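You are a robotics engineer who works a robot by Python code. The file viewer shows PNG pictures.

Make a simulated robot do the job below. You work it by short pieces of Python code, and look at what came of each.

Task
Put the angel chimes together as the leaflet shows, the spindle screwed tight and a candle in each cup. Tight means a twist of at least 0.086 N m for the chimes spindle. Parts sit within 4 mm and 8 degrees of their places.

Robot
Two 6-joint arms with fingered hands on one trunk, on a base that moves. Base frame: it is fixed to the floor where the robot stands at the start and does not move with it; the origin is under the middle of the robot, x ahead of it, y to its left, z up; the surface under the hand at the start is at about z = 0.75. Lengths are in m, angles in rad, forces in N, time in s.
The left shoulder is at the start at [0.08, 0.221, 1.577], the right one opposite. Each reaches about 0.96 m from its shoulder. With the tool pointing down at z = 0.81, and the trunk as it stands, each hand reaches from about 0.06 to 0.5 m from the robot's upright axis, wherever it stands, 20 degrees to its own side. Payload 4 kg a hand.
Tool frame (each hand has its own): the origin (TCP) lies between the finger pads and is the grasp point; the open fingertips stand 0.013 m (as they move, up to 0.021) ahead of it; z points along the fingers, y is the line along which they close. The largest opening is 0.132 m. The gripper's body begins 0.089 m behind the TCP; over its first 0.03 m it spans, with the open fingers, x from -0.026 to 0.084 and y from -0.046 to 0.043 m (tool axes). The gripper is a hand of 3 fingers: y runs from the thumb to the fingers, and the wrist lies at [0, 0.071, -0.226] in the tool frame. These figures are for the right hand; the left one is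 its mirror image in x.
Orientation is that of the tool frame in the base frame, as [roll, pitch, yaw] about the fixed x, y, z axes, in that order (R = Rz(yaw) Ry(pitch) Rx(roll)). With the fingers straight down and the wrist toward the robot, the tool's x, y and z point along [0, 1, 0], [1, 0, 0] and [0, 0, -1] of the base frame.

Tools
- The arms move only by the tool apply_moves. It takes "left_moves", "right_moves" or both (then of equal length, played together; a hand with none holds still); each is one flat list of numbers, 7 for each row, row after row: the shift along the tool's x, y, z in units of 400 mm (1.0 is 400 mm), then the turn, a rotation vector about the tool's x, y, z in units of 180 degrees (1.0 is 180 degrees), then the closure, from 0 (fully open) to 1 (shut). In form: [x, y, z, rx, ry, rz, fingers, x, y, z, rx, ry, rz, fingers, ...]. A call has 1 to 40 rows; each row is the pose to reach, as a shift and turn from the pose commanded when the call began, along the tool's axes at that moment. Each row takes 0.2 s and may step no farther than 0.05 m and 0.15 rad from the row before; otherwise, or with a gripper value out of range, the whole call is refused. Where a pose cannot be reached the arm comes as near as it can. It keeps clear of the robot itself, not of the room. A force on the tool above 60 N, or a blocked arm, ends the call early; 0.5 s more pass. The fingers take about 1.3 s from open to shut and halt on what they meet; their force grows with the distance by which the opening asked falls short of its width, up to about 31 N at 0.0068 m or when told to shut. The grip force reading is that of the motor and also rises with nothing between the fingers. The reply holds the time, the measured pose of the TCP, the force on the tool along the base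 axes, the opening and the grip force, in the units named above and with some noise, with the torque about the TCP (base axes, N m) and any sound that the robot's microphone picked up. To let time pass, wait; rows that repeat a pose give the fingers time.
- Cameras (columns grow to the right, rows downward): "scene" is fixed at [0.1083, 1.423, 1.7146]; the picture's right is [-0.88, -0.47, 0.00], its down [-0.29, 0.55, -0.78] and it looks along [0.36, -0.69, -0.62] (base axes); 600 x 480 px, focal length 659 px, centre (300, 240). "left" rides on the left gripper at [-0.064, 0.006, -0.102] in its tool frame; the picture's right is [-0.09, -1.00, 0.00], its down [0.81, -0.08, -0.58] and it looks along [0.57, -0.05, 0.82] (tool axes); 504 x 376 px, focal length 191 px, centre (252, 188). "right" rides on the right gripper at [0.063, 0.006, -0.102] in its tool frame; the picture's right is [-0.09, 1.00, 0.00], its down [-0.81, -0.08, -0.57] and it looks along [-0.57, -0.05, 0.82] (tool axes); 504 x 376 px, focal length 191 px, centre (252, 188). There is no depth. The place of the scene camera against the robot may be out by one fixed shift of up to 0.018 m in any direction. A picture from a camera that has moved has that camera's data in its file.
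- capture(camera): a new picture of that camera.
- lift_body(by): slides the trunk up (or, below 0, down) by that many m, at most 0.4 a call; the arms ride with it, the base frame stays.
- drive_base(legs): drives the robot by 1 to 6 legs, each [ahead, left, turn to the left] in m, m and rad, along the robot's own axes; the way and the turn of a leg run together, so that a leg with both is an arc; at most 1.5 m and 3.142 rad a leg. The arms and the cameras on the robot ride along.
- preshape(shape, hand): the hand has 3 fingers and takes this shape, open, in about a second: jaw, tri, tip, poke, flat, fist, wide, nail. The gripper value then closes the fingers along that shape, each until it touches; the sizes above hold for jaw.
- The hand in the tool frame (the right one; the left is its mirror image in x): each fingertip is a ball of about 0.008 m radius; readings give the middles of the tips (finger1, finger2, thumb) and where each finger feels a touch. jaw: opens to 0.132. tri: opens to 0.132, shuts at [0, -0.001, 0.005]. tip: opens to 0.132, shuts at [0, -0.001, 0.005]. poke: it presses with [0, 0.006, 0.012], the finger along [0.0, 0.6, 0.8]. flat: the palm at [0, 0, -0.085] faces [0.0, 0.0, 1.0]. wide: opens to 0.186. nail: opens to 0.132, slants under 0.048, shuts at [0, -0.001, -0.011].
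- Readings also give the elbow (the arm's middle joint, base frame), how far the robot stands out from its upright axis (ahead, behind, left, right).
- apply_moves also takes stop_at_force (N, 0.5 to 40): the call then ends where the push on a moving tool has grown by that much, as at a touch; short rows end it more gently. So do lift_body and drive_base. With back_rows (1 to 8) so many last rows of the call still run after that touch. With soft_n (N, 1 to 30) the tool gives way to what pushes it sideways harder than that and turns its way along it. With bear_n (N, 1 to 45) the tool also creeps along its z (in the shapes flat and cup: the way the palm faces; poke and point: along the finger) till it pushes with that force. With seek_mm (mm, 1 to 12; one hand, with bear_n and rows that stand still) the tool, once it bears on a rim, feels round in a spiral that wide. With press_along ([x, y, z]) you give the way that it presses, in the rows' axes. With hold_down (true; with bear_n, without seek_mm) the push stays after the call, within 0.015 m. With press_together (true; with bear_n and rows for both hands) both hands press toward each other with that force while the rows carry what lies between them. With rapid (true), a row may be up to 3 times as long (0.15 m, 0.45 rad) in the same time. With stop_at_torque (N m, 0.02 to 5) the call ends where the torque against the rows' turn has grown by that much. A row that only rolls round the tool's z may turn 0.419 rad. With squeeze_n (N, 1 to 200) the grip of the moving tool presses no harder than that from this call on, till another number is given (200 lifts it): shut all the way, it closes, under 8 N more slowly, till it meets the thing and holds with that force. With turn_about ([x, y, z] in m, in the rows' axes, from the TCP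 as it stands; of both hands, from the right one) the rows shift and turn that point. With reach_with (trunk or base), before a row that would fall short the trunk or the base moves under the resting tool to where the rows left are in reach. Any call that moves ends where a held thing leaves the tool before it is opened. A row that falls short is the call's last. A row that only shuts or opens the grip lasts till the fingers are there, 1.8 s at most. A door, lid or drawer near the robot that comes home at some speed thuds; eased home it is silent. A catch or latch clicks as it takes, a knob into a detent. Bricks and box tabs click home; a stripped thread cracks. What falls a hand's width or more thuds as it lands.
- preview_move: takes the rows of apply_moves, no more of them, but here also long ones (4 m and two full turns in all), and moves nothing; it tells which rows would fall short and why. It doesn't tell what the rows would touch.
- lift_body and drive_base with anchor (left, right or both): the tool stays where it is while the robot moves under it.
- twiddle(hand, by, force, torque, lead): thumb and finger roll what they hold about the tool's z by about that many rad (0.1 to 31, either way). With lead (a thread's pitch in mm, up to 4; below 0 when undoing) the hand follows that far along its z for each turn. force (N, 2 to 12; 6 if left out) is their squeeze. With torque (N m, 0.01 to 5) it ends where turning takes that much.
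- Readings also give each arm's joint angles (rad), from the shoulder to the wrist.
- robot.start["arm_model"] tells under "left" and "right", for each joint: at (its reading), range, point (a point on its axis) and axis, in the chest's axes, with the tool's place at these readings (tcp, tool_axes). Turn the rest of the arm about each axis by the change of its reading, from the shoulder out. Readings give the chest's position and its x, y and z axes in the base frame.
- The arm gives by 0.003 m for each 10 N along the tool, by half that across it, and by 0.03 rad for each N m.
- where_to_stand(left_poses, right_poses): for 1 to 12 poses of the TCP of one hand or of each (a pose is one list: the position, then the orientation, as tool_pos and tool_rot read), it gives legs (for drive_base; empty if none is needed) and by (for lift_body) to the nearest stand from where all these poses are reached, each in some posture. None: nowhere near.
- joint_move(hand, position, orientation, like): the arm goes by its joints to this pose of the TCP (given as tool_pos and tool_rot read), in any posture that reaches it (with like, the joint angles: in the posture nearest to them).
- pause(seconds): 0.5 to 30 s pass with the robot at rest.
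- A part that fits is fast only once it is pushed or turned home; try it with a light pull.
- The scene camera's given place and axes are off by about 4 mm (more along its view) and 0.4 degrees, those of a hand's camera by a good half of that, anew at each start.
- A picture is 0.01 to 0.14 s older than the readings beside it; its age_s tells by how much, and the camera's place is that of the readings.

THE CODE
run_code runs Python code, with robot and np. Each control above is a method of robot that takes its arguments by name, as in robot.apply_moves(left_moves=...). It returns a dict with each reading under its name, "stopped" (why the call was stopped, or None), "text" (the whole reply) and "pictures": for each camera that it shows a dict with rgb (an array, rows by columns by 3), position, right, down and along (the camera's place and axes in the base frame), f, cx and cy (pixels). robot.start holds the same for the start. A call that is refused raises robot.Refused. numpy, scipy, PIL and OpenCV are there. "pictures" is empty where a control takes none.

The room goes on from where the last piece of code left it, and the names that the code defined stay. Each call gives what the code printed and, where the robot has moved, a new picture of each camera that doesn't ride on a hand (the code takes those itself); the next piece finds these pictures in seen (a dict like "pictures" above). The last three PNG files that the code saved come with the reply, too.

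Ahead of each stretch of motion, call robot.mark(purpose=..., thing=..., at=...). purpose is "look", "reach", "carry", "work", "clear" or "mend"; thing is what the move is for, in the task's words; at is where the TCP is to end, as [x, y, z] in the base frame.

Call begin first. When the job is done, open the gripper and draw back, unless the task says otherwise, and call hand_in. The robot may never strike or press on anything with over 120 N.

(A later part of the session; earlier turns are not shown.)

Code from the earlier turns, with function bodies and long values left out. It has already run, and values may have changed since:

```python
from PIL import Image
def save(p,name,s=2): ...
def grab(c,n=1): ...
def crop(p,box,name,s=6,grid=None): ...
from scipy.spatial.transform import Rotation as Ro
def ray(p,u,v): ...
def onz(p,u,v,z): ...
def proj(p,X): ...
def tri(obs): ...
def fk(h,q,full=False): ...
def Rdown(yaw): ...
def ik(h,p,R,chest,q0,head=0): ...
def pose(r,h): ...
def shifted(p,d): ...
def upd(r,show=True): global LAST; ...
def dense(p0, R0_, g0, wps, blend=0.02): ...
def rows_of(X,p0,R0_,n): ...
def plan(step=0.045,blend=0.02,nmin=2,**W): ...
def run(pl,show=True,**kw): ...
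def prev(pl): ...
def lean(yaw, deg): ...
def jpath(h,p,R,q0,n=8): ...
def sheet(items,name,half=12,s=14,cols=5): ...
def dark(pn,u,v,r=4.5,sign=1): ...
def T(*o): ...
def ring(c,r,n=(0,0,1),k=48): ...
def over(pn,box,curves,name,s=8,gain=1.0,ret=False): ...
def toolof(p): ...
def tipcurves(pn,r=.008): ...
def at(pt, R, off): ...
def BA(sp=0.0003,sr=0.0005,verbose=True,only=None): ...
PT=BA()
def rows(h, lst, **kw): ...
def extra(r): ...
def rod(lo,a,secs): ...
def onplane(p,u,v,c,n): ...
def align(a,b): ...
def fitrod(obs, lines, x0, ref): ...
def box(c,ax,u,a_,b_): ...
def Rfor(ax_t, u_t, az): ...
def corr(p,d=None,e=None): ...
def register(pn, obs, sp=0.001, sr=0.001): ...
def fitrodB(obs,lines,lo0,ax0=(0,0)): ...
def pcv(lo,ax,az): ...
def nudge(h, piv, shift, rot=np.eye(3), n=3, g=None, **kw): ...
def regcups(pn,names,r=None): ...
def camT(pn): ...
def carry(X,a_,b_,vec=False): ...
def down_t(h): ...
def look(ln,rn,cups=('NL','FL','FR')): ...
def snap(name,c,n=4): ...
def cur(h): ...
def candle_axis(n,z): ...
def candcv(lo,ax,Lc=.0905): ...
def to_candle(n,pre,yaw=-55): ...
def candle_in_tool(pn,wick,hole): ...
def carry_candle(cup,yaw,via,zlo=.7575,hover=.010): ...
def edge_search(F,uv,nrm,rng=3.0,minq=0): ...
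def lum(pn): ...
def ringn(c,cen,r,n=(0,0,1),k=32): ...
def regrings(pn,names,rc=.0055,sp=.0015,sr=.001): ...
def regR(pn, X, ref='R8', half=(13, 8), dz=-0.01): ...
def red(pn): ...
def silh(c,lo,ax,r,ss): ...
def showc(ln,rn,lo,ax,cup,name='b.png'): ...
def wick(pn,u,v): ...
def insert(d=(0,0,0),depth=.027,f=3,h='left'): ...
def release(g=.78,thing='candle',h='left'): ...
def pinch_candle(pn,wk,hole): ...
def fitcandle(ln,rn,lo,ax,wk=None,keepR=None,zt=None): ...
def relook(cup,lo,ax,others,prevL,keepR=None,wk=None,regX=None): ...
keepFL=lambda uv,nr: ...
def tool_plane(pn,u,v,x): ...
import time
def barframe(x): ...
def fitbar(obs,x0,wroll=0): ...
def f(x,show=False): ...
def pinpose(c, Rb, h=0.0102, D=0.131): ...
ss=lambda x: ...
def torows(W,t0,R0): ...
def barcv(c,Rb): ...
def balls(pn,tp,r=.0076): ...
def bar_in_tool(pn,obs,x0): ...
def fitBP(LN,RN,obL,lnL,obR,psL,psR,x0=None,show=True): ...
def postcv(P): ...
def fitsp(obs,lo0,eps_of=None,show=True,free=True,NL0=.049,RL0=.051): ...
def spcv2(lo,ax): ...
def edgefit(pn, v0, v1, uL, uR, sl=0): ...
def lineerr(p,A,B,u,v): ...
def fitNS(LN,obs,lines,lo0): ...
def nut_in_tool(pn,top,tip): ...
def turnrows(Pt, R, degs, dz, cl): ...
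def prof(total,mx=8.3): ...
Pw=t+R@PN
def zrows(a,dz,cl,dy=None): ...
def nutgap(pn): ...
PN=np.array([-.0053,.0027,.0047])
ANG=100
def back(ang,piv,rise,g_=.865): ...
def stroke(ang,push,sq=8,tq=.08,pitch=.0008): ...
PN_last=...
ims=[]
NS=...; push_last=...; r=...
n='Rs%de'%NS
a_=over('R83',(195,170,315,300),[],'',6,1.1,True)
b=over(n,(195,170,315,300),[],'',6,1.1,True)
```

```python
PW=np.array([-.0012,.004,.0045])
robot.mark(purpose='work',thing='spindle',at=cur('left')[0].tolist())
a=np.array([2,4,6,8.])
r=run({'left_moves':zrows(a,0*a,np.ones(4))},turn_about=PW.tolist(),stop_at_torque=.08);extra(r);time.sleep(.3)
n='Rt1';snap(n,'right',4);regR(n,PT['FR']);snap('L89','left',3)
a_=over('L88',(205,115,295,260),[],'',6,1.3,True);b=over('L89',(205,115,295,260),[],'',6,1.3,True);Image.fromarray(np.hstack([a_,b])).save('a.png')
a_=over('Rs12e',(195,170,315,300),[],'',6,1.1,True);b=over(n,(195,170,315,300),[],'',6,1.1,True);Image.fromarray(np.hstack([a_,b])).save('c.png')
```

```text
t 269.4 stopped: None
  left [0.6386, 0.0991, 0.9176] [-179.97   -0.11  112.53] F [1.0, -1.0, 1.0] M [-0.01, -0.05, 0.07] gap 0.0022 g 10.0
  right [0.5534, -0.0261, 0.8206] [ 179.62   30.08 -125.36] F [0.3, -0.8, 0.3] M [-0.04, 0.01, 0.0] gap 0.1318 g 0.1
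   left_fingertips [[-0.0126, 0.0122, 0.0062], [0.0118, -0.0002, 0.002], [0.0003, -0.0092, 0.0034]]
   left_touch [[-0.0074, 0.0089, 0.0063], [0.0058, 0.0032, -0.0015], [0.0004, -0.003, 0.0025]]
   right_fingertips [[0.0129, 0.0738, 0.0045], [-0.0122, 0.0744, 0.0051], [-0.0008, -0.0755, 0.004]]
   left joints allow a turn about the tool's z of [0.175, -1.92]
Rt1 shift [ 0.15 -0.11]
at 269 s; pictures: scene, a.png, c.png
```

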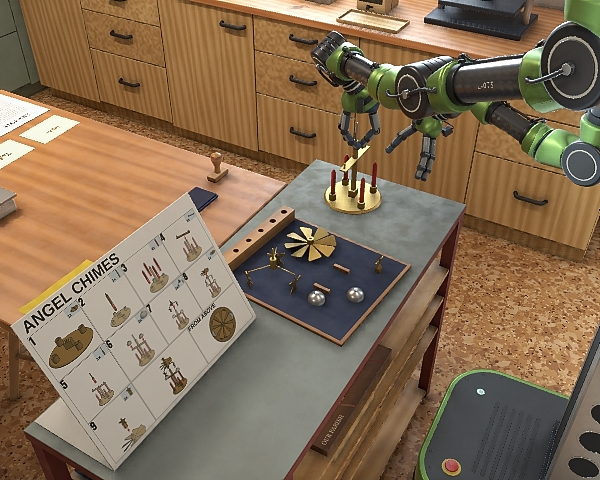

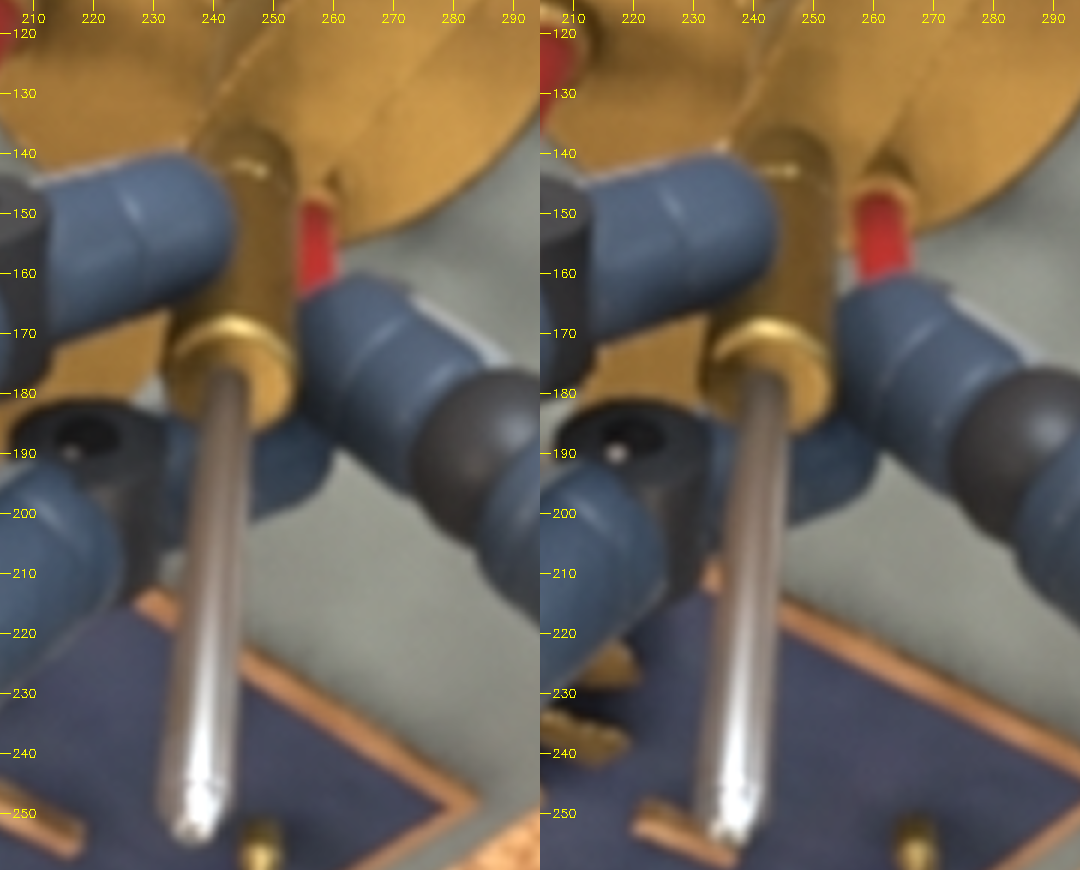

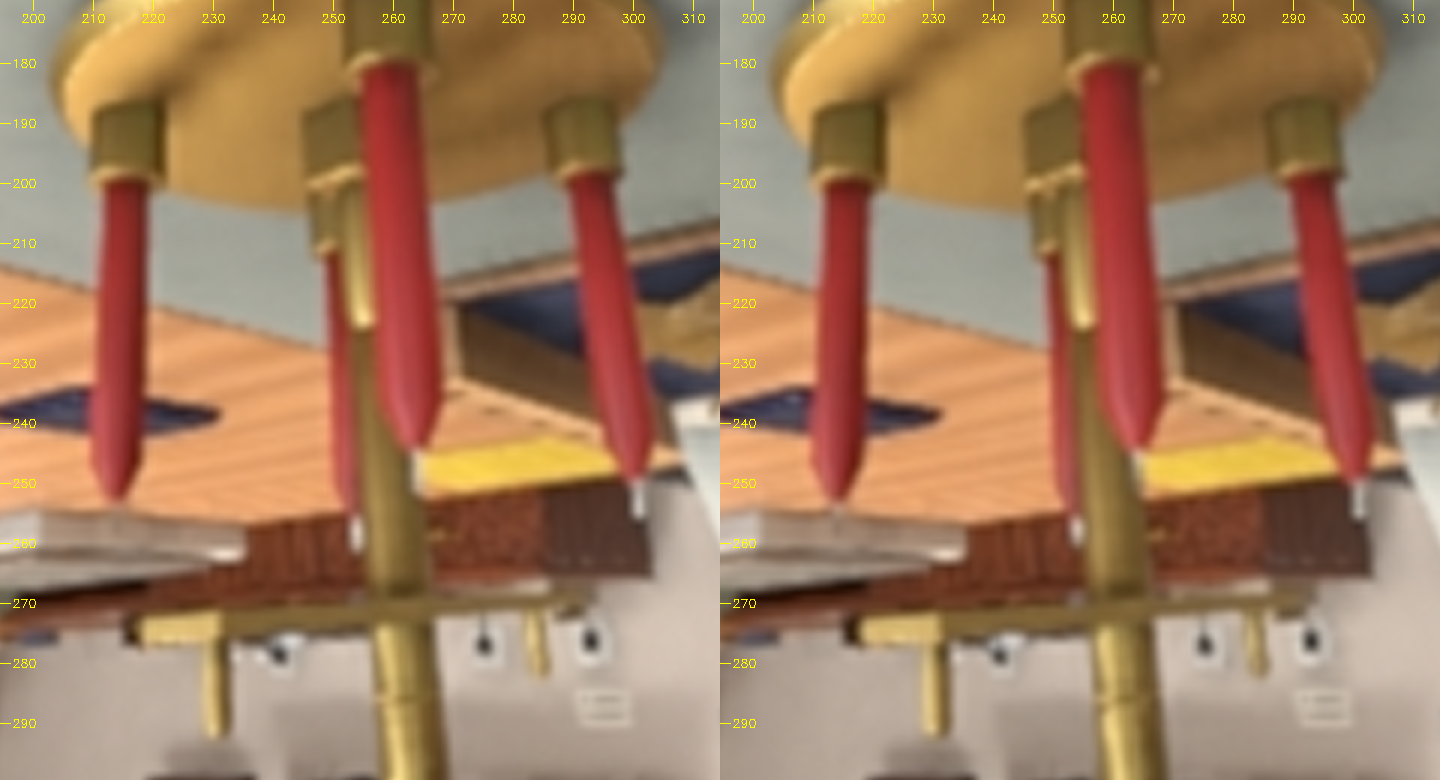

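```python
robot.mark(purpose='work',thing='spindle',at=at(Pw,215,PN).tolist())
r=back(102,PN,0);upd(r);extra(r);time.sleep(.4)
snap('Rt2','right',4);regR('Rt2',PT['FR']);nutgap('Rt2');snap('L90','left',3)
a_=over('L83',(205,115,295,260),[],'',6,1.3,True);b=over('L90',(205,115,295,260),[],'',6,1.3,True);Image.fromarray(np.hstack([a_,b])).save('a.png')
a_=over('Rs11',(195,170,315,330),[],'',6,1.1,True);b=over('Rt2',(195,170,315,330),[],'',6,1.1,True);Image.fromarray(np.hstack([a_,b])).save('c.png')
```

```text
t 272.7 stopped: None
  left [0.6391, 0.0909, 0.9188] [-179.79    0.   -145.42] F [-0.2, -0.4, -0.4] M [0.01, 0.01, -0.02] gap 0.0191 g 0.0
  right [0.5535, -0.0259, 0.8206] [ 179.62   30.08 -125.36] F [0.9, -0.7, 0.5] M [0.0, 0.0, 0.03] gap 0.1318 g 0.1
   left_fingertips [[-0.012, 0.0168, 0.0049], [0.0122, 0.0173, 0.0048], [0.0002, -0.0164, 0.0042]]
   right_fingertips [[0.0129, 0.0738, 0.0045], [-0.0122, 0.0744, 0.0051], [-0.0008, -0.0755, 0.004]]
   left joints allow a turn about the tool's z of [1.745, -0.175]
Rt2 shift [ 0.05 -0.29]
Rt2 right edge 265.21 gap 0.16 seam 286.2 bar 272.9 seam-bar 13.3
at 273 s; pictures: scene, a.png, c.png
```

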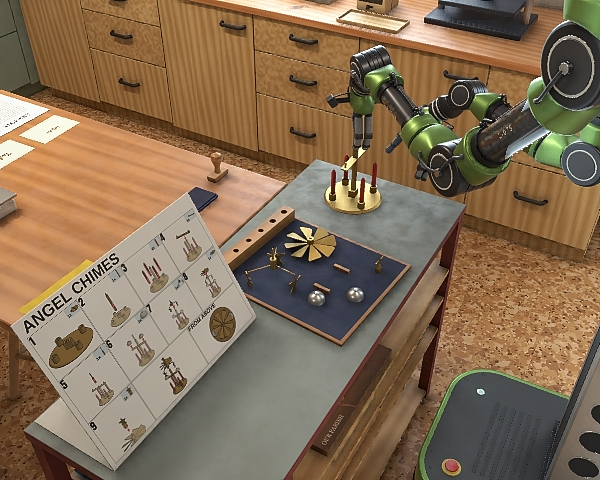

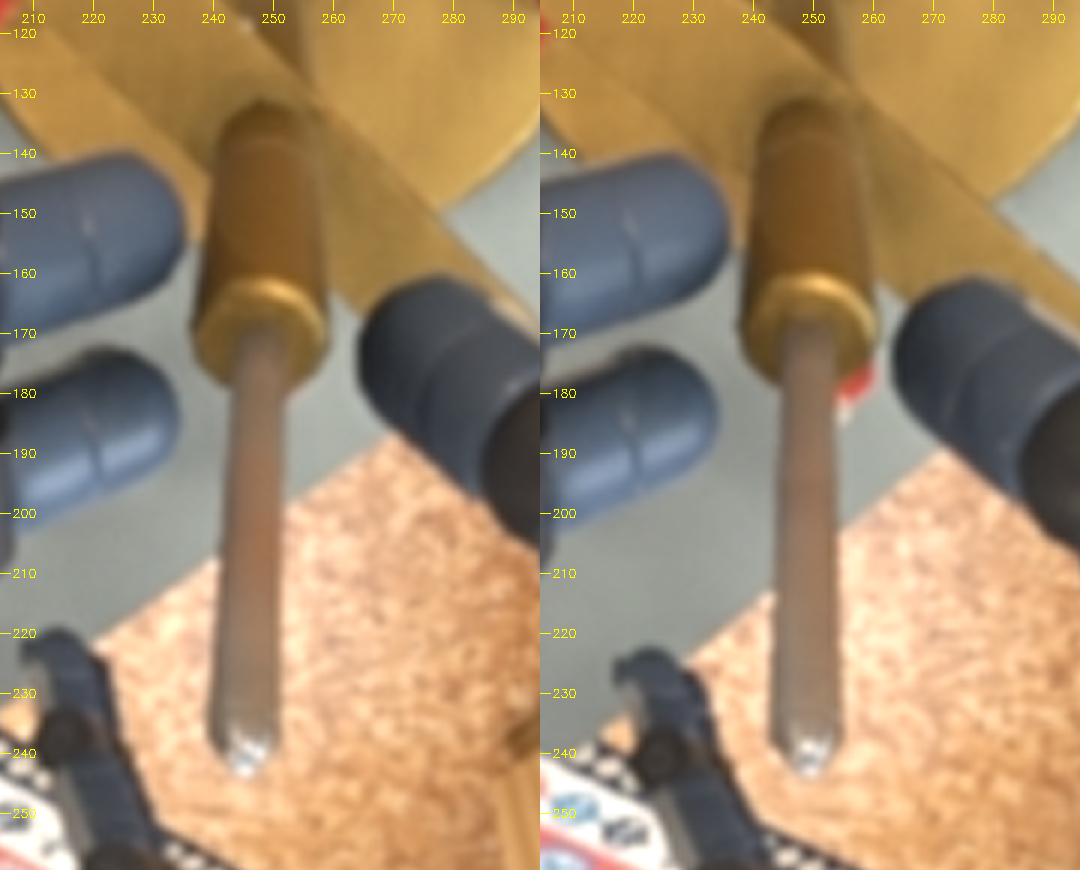

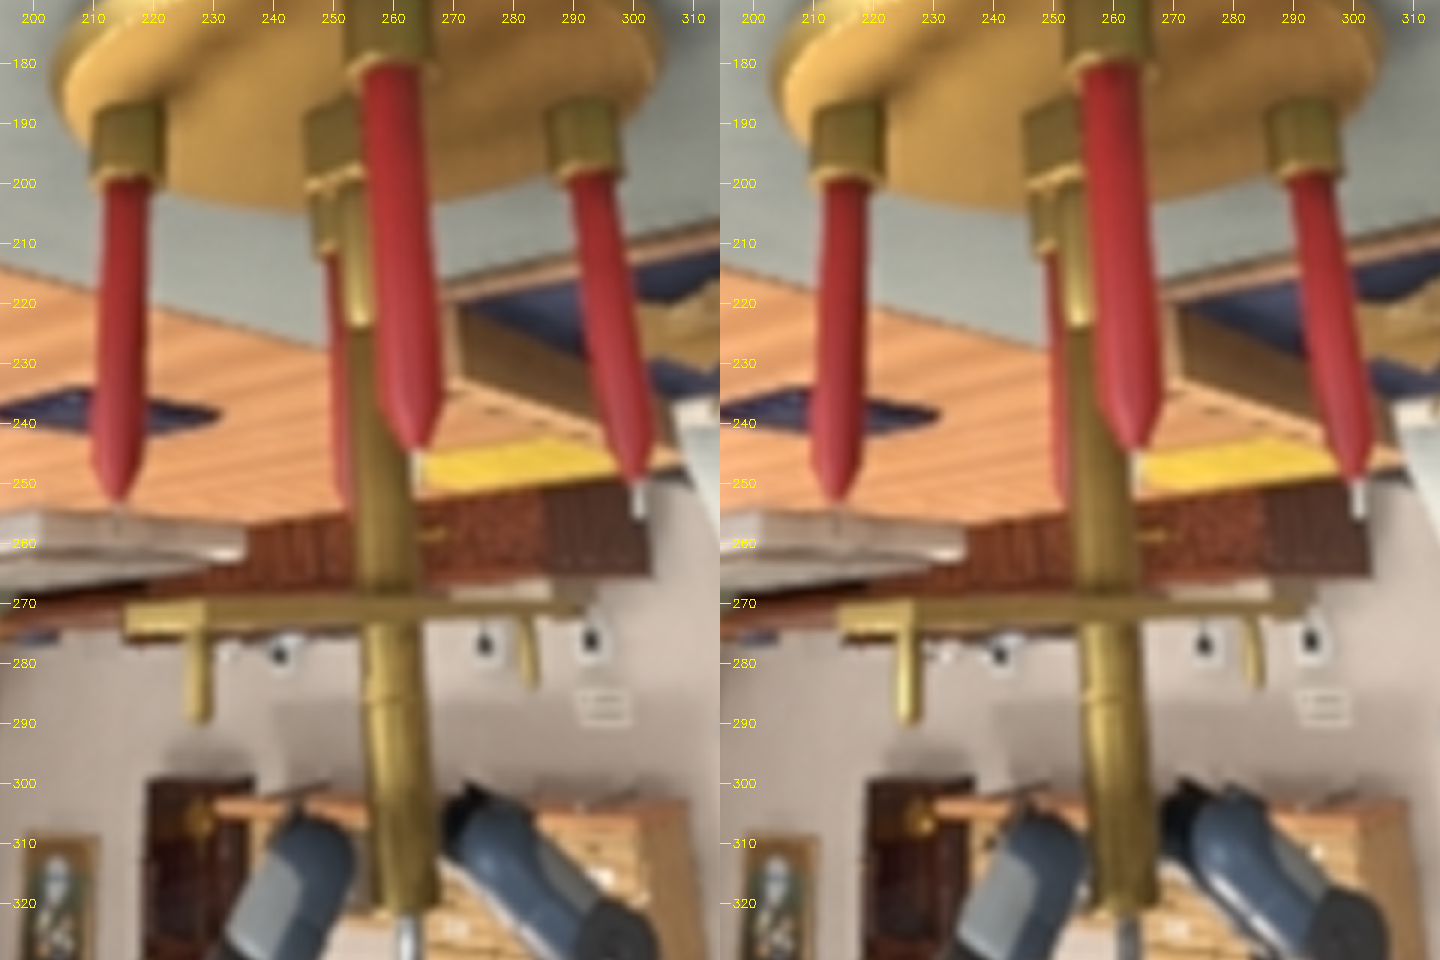

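```python
robot.mark(purpose='work',thing='spindle',at=at(Pw,160,PN).tolist())
r=run({'left_moves':zrows([0],[0],[1.0])},squeeze_n=13);extra(r)
a=np.arange(1,10)*5.;Zr=zrows(a,0*a,np.ones(len(a)));f_=np.minimum(1,a/35)
Zr[:,:3]+=Ro.from_euler('z',a[:,None],degrees=True).apply(np.outer(f_,[-.0022,-.0012,0]))/.4
r=run({'left_moves':Zr},turn_about=PN.tolist(),stop_at_torque=.11);extra(r);time.sleep(.3)
n='Rt3';snap(n,'right',4);regR(n,PT['FR']);snap('L91','left',3)
a_=over('L89',(205,115,295,260),[],'',6,1.3,True);b=over('L91',(205,115,295,260),[],'',6,1.3,True);Image.fromarray(np.hstack([a_,b])).save('a.png')
a_=over('Rt2',(195,170,315,330),[],'',6,1.1,True);b=over(n,(195,170,315,330),[],'',6,1.1,True);Image.fromarray(np.hstack([a_,b])).save('c.png')
```

```text
t 273.9 stopped: None
  left [0.6394, 0.0909, 0.9186] [-179.91    0.   -145.53] F [0.3, 0.6, -0.9] M [0.04, 0.02, 0.04] gap 0.006 g 13.6
  right [0.5535, -0.026, 0.8204] [ 179.62   30.08 -125.36] F [0.3, 0.9, 0.8] M [0.02, -0.04, 0.0] gap 0.1318 g 0.1
   left_mean force [0.0, 0.27, 0.08]
   left_fingertips [[-0.0125, 0.0134, 0.0046], [0.0116, 0.0031, 0.0025], [-0.0001, -0.0112, 0.0032]]
   left_touch [[-0.0096, 0.0083, 0.0054], None, [-0.0037, -0.004, 0.0024]]
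   right_mean force [0.13, 0.1, -0.11]
   right_fingertips [[0.0129, 0.0738, 0.0045], [-0.0122, 0.0744, 0.0051], [-0.0008, -0.0755, 0.004]]
   left joints allow a turn about the tool's z of [1.745, -0.175]
t 276.6 stopped: None
  left [0.6403, 0.0929, 0.9174] [179.79  -0.06 169.48] F [-1.3, 0.2, 0.7] M [-0.01, 0.02, 0.03] gap 0.0031 g 6.6
  right [0.5534, -0.0259, 0.8206] [ 179.62   30.08 -125.36] F [0.3, 0.5, -0.3] M [0.03, 0.04, 0.0] gap 0.1318 g 0.1
   left_fingertips [[-0.0123, 0.0114, 0.0048], [0.0112, 0.0032, 0.0036], [0.0002, -0.0093, 0.0043]]
   left_touch [[-0.0108, 0.0046, 0.0047], None, [-0.0056, -0.005, 0.004]]
   right_fingertips [[0.0129, 0.0738, 0.0045], [-0.0122, 0.0744, 0.0051], [-0.0008, -0.0755, 0.004]]
   left joints allow a turn about the tool's z of [1.047, -0.873]
Rt3 shift [ 0.05 -0.25]
at 277 s; pictures: scene, a.png, c.png
```

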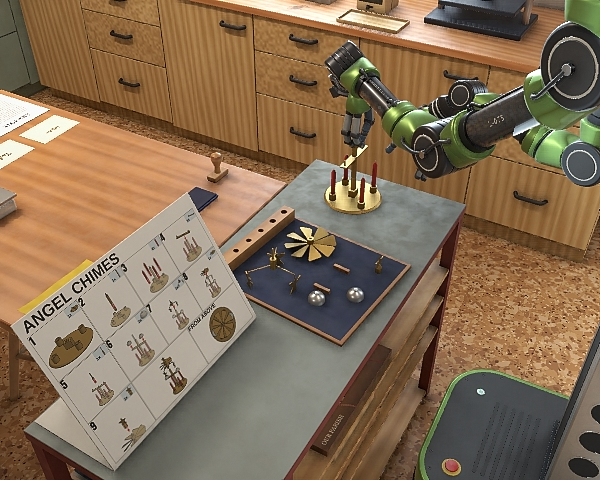

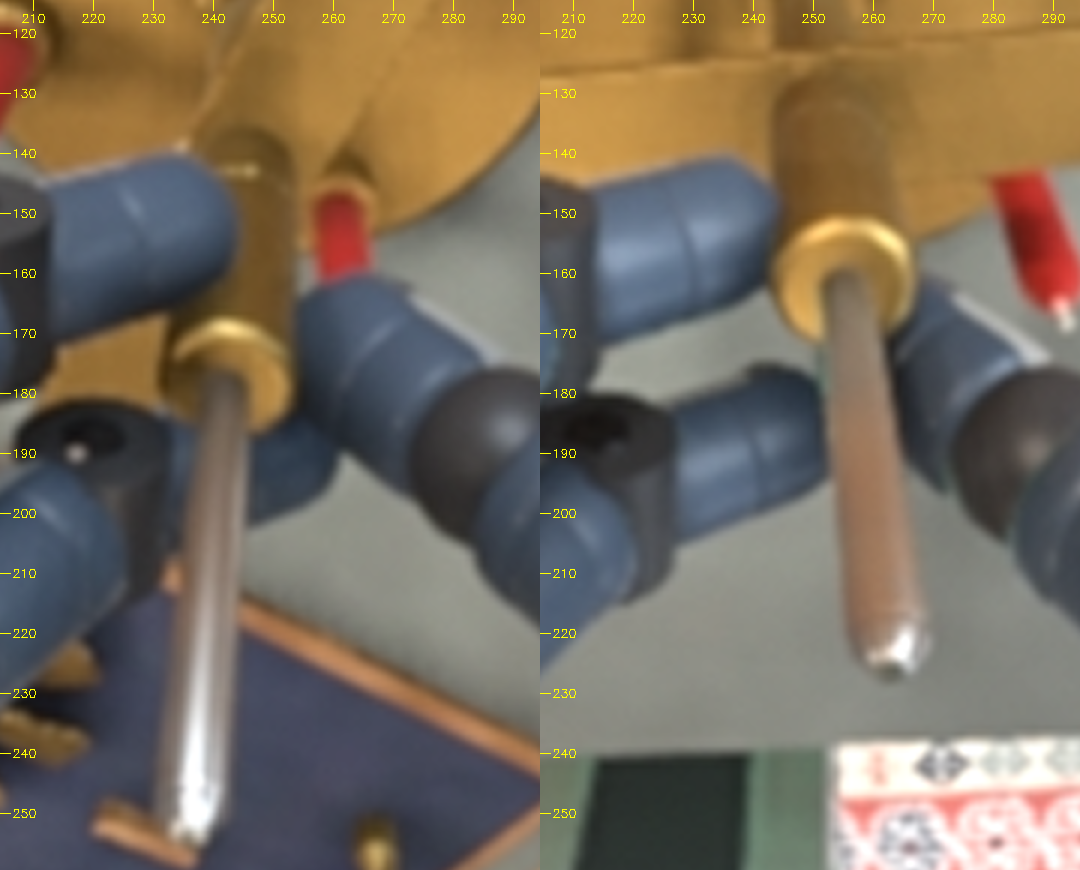

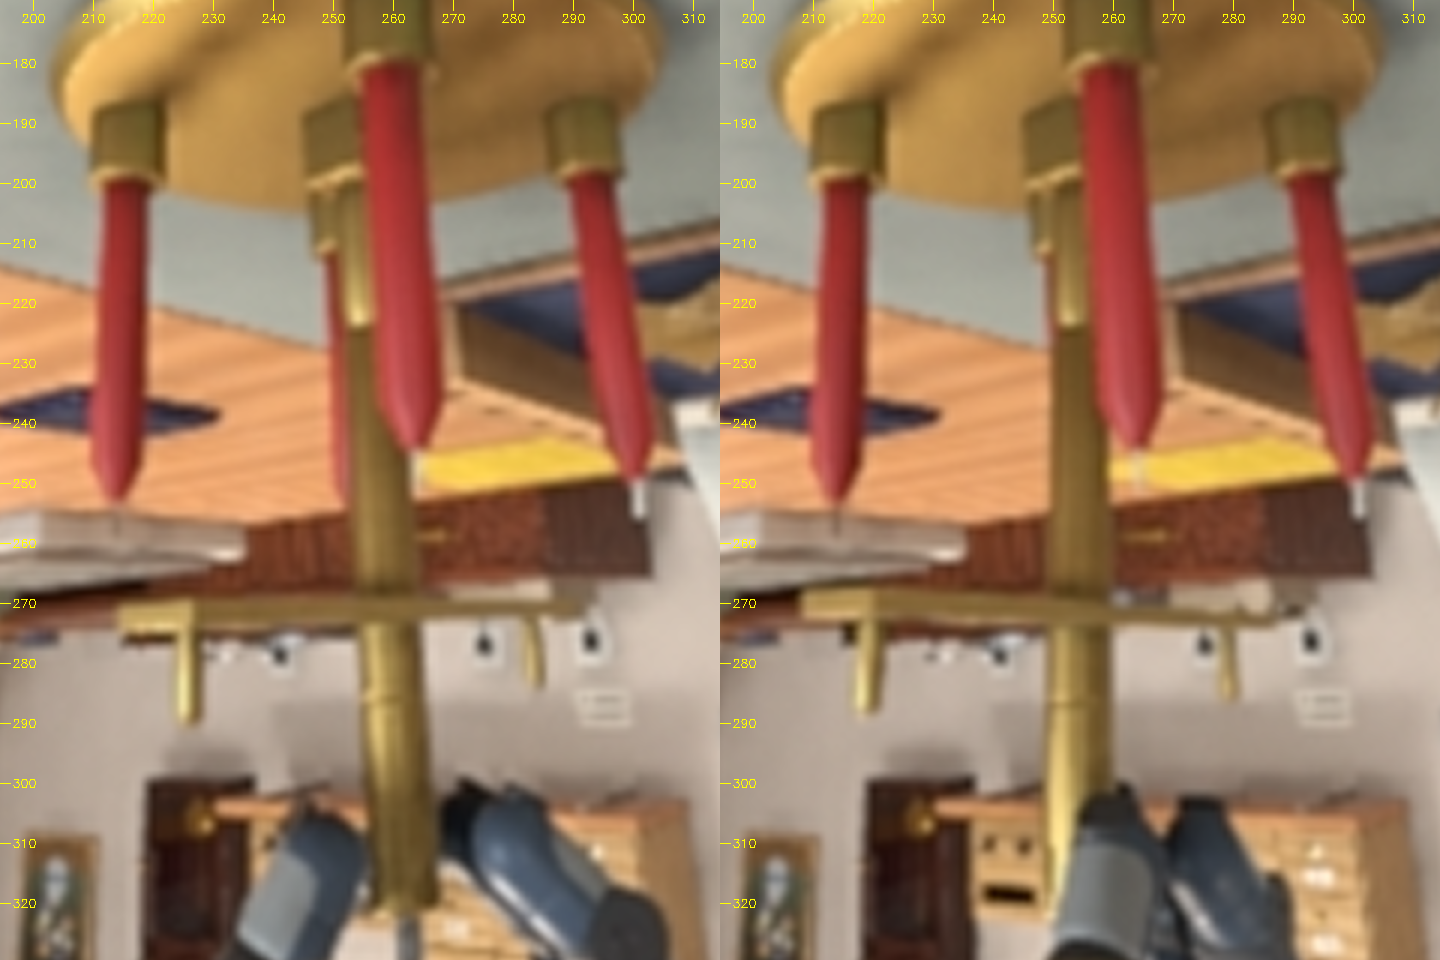

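```python
robot.mark(purpose='mend',thing='spindle',at=at(Pw,200,PN).tolist())
a=np.r_[0,-8,-20,-30.];Zr=zrows(a,0*a,np.full(4,.865));f_=np.r_[0,.3,.7,1]
Zr[:,:3]+=np.outer(f_,[.0022,.0009,0])/.4
r=run({'left_moves':Zr},turn_about=PN.tolist());extra(r);time.sleep(.5)
snap('Rt4','right',4);regR('Rt4',PT['FR']);nutgap('Rt4');snap('L92','left',4)
a_=over('L90',(205,115,295,260),[],'',6,1.3,True);b=over('L92',(205,115,295,260),[],'',6,1.3,True);Image.fromarray(np.hstack([a_,b])).save('a.png')
a_=over('Rt2',(195,170,315,330),[],'',6,1.1,True);b=over('Rt4',(195,170,315,330),[],'',6,1.1,True);Image.fromarray(np.hstack([a_,b])).save('c.png')
```

```text
t 278.8 stopped: None
  left [0.639, 0.0919, 0.9181] [-179.97   -0.34 -160.37] F [0.3, 0.4, -0.3] M [0.04, -0.02, 0.0] gap 0.0189 g 0.0
  right [0.5535, -0.0261, 0.8204] [ 179.62   30.08 -125.36] F [-0.5, 0.1, 0.4] M [0.03, 0.0, 0.04] gap 0.1318 g 0.1
   left_fingertips [[-0.0115, 0.0172, 0.0052], [0.0122, 0.0163, 0.004], [-0.0005, -0.0176, 0.0036]]
   right_fingertips [[0.0129, 0.0738, 0.0045], [-0.0122, 0.0744, 0.0051], [-0.0008, -0.0755, 0.004]]
   left joints allow a turn about the tool's z of [1.571, -0.349]
Rt4 shift [ 0.11 -0.14]
Rt4 right edge 265.18 gap 0.09 seam 286.5 bar 273.0 seam-bar 13.5
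at 279 s; pictures: scene, a.png, c.png
```

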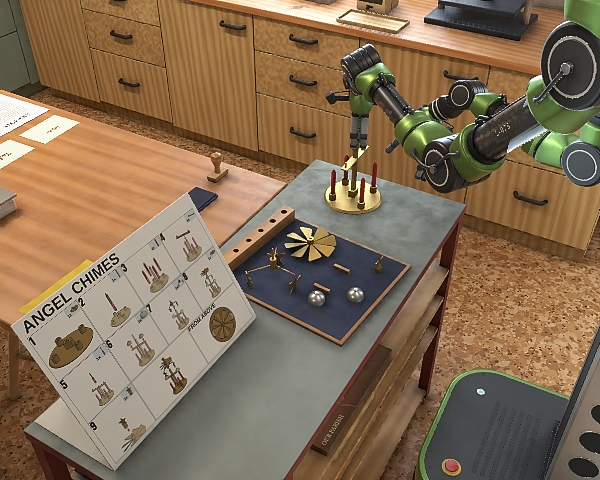

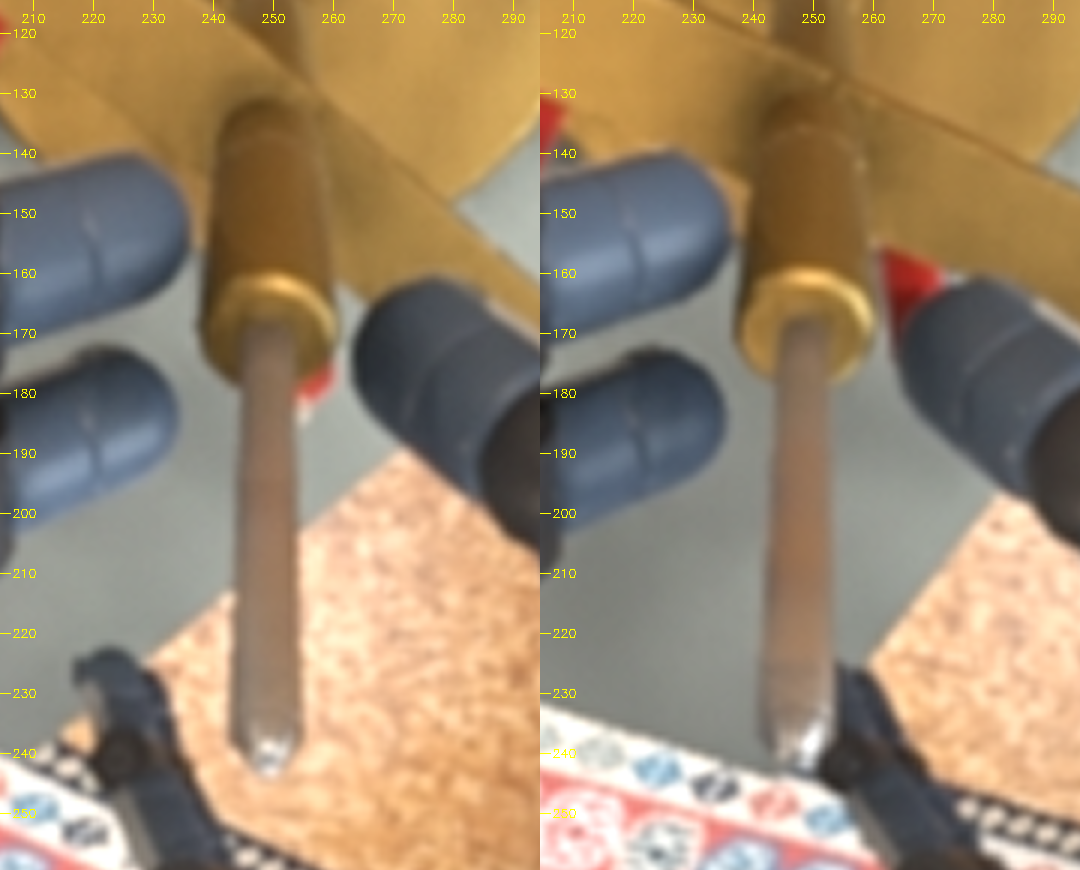

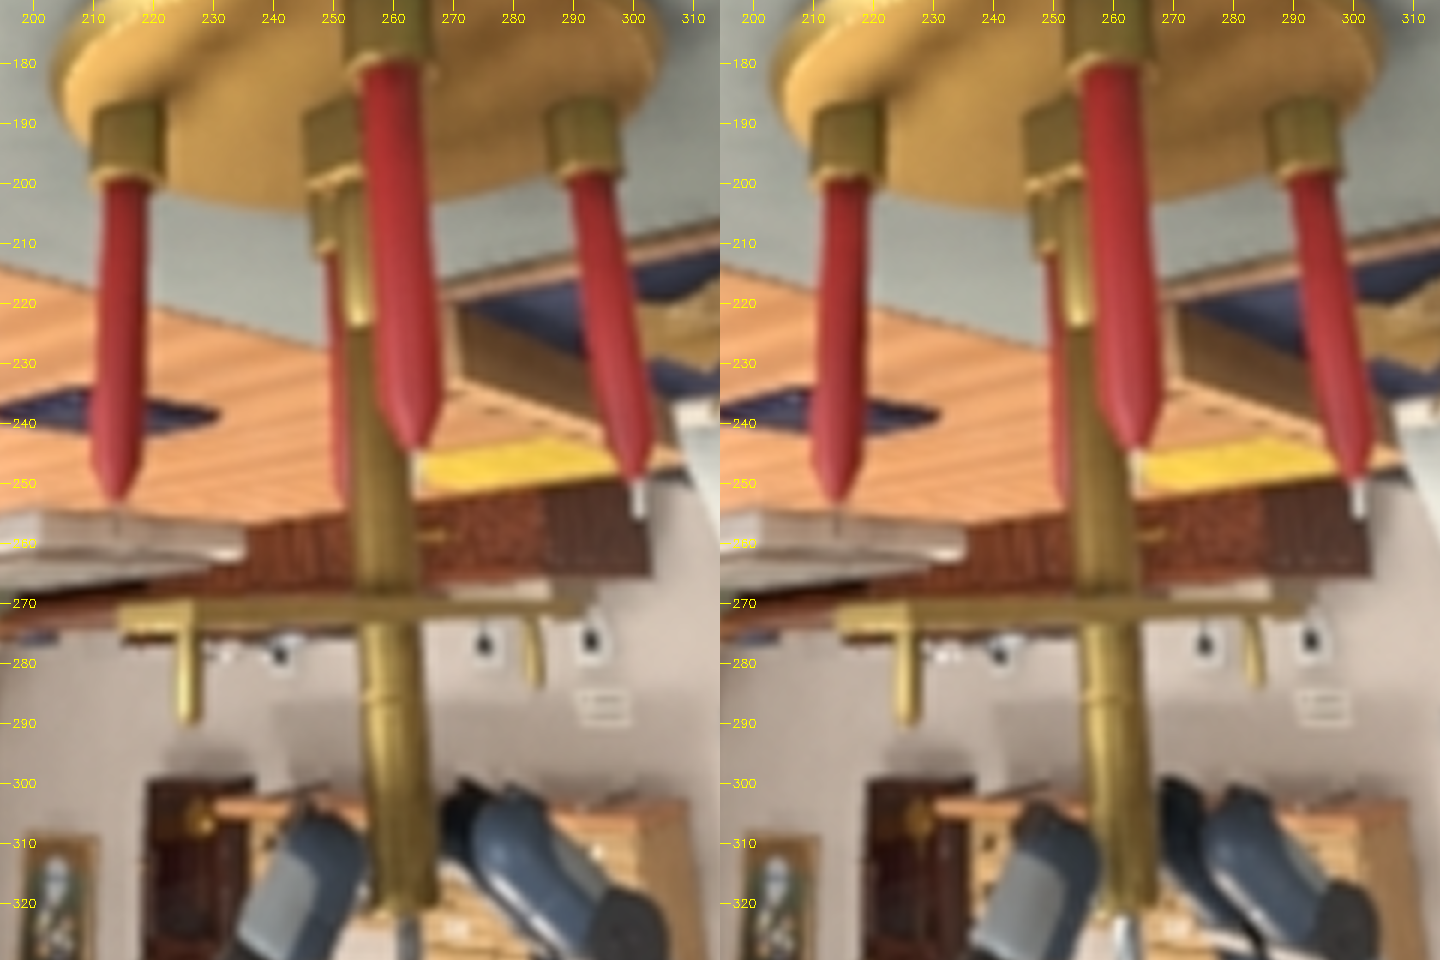

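```python
robot.mark(purpose='work',thing='spindle',at=cur('left')[0].tolist())
Zr=zrows([0,0,0],[0,0,0],[.865,.865,1.0]);Zr[:,0]=-.0011/.4
r=run({'left_moves':Zr},squeeze_n=24);extra(r);time.sleep(1)
snap('Rt5','right',4);regR('Rt5',PT['FR']);snap('L93','left',4)
a_=over('L92',(205,115,295,260),[],'',6,1.3,True);b=over('L93',(205,115,295,260),[],'',6,1.3,True);Image.fromarray(np.hstack([a_,b])).save('a.png')
a_=over('Rt4',(195,170,315,330),[],'',6,1.1,True);b=over('Rt5',(195,170,315,330),[],'',6,1.1,True);Image.fromarray(np.hstack([a_,b])).save('c.png')
```

```text
t 280.4 stopped: None
  left [0.6405, 0.0911, 0.9178] [ 179.91   -0.23 -160.49] F [0.6, 0.1, -0.2] M [0.04, 0.0, -0.01] gap 0.006 g 23.7
  right [0.5535, -0.026, 0.8204] [ 179.62   30.08 -125.36] F [0.2, -0.6, -0.8] M [-0.01, 0.02, -0.01] gap 0.1318 g 0.1
   left_mean force [0.31, -0.05, -0.06]
   left_fingertips [[-0.0124, 0.0129, 0.0058], [0.0111, 0.0022, 0.0019], [-0.0002, -0.0098, 0.003]]
   left_touch [[-0.0096, 0.0082, 0.006], None, [-0.0035, -0.0049, 0.0026]]
   right_mean force [0.19, 0.02, 0.09]
   right_fingertips [[0.0129, 0.0738, 0.0045], [-0.0122, 0.0744, 0.0051], [-0.0008, -0.0755, 0.004]]
   left joints allow a turn about the tool's z of [1.571, -0.349]
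Rt5 shift [ 0.17 -0.14]
at 281 s; pictures: scene, a.png, c.png
```

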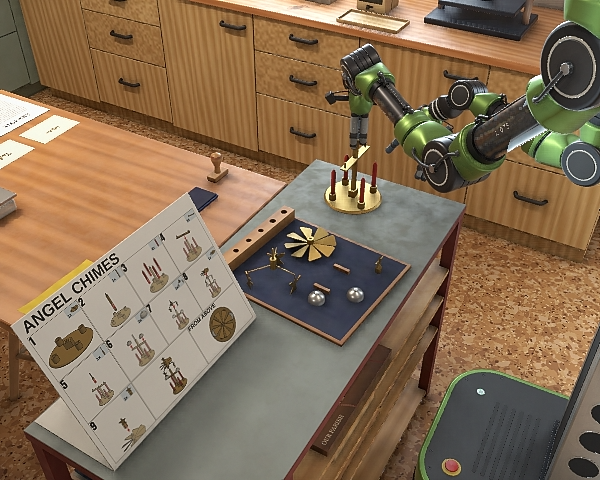

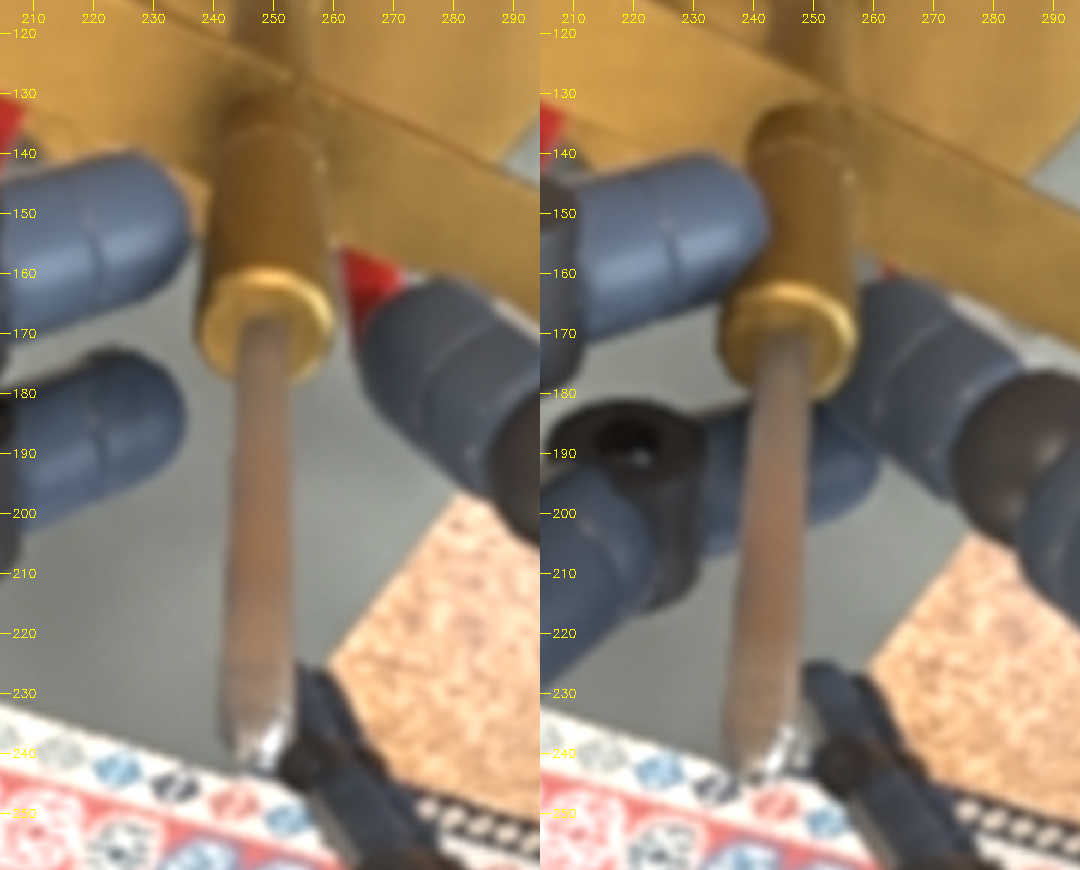

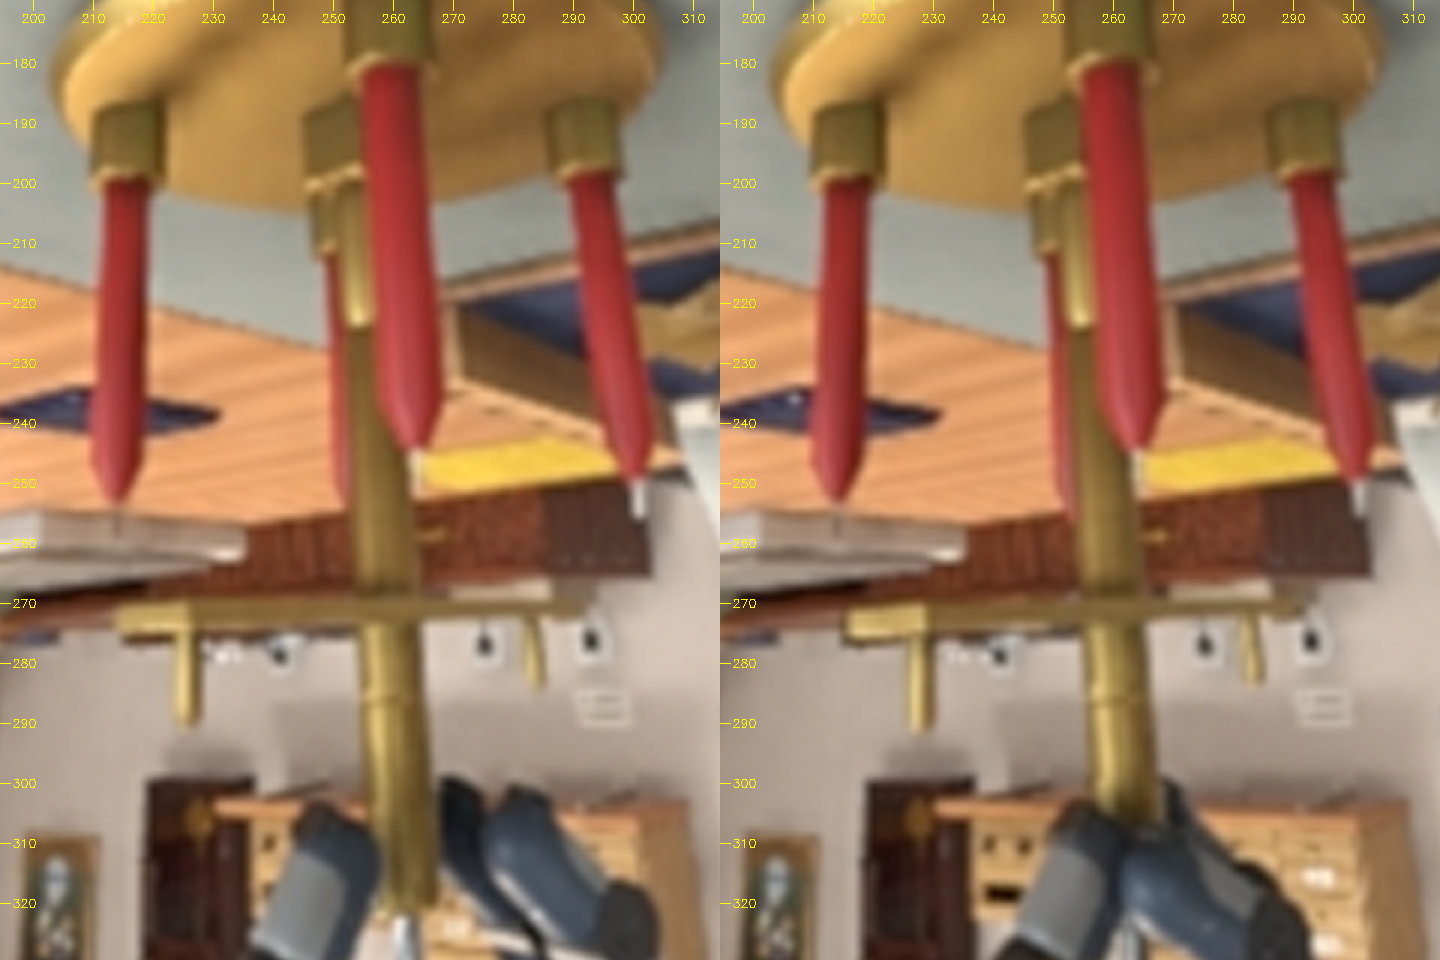

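```python
PT2=np.array([-.0058,.0025,.0045])
robot.mark(purpose='work',thing='spindle',at=cur('left')[0].tolist())
a=np.arange(1,6)*2.5
r=run({'left_moves':zrows(a,0*a,np.ones(len(a)))},turn_about=PT2.tolist(),stop_at_torque=.12);extra(r);time.sleep(.3)
snap('Rt6','right',4);regR('Rt6',PT['FR']);snap('L94','left',4)
a_=over('L93',(205,115,295,260),[],'',6,1.3,True);b=over('L94',(205,115,295,260),[],'',6,1.3,True);Image.fromarray(np.hstack([a_,b])).save('a.png')
a_=over('Rt5',(195,170,315,330),[],'',6,1.1,True);b=over('Rt6',(195,170,315,330),[],'',6,1.1,True);Image.fromarray(np.hstack([a_,b])).save('c.png')
```

```text
t 282.2 stopped: None
  left [0.6382, 0.0915, 0.9172] [ 179.74    0.06 -172.86] F [1.0, 1.0, 0.0] M [0.06, 0.01, 0.13] gap 0.0055 g 23.8
  right [0.5535, -0.0261, 0.8205] [ 179.62   30.08 -125.36] F [-0.1, 0.3, -1.0] M [0.01, 0.02, 0.01] gap 0.1318 g 0.1
   left_fingertips [[-0.0124, 0.0129, 0.0058], [0.0124, -0.0031, 0.0001], [0.0003, -0.0093, 0.0019]]
   left_touch [[-0.0084, 0.0091, 0.0049], None, [-0.0013, -0.0048, 0.0027]]
   right_fingertips [[0.0129, 0.0738, 0.0045], [-0.0122, 0.0744, 0.0051], [-0.0008, -0.0755, 0.004]]
   left joints allow a turn about the tool's z of [1.396, -0.524]
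Rt6 shift [ 0.13 -0.23]
at 282 s; pictures: scene, a.png, c.png
```

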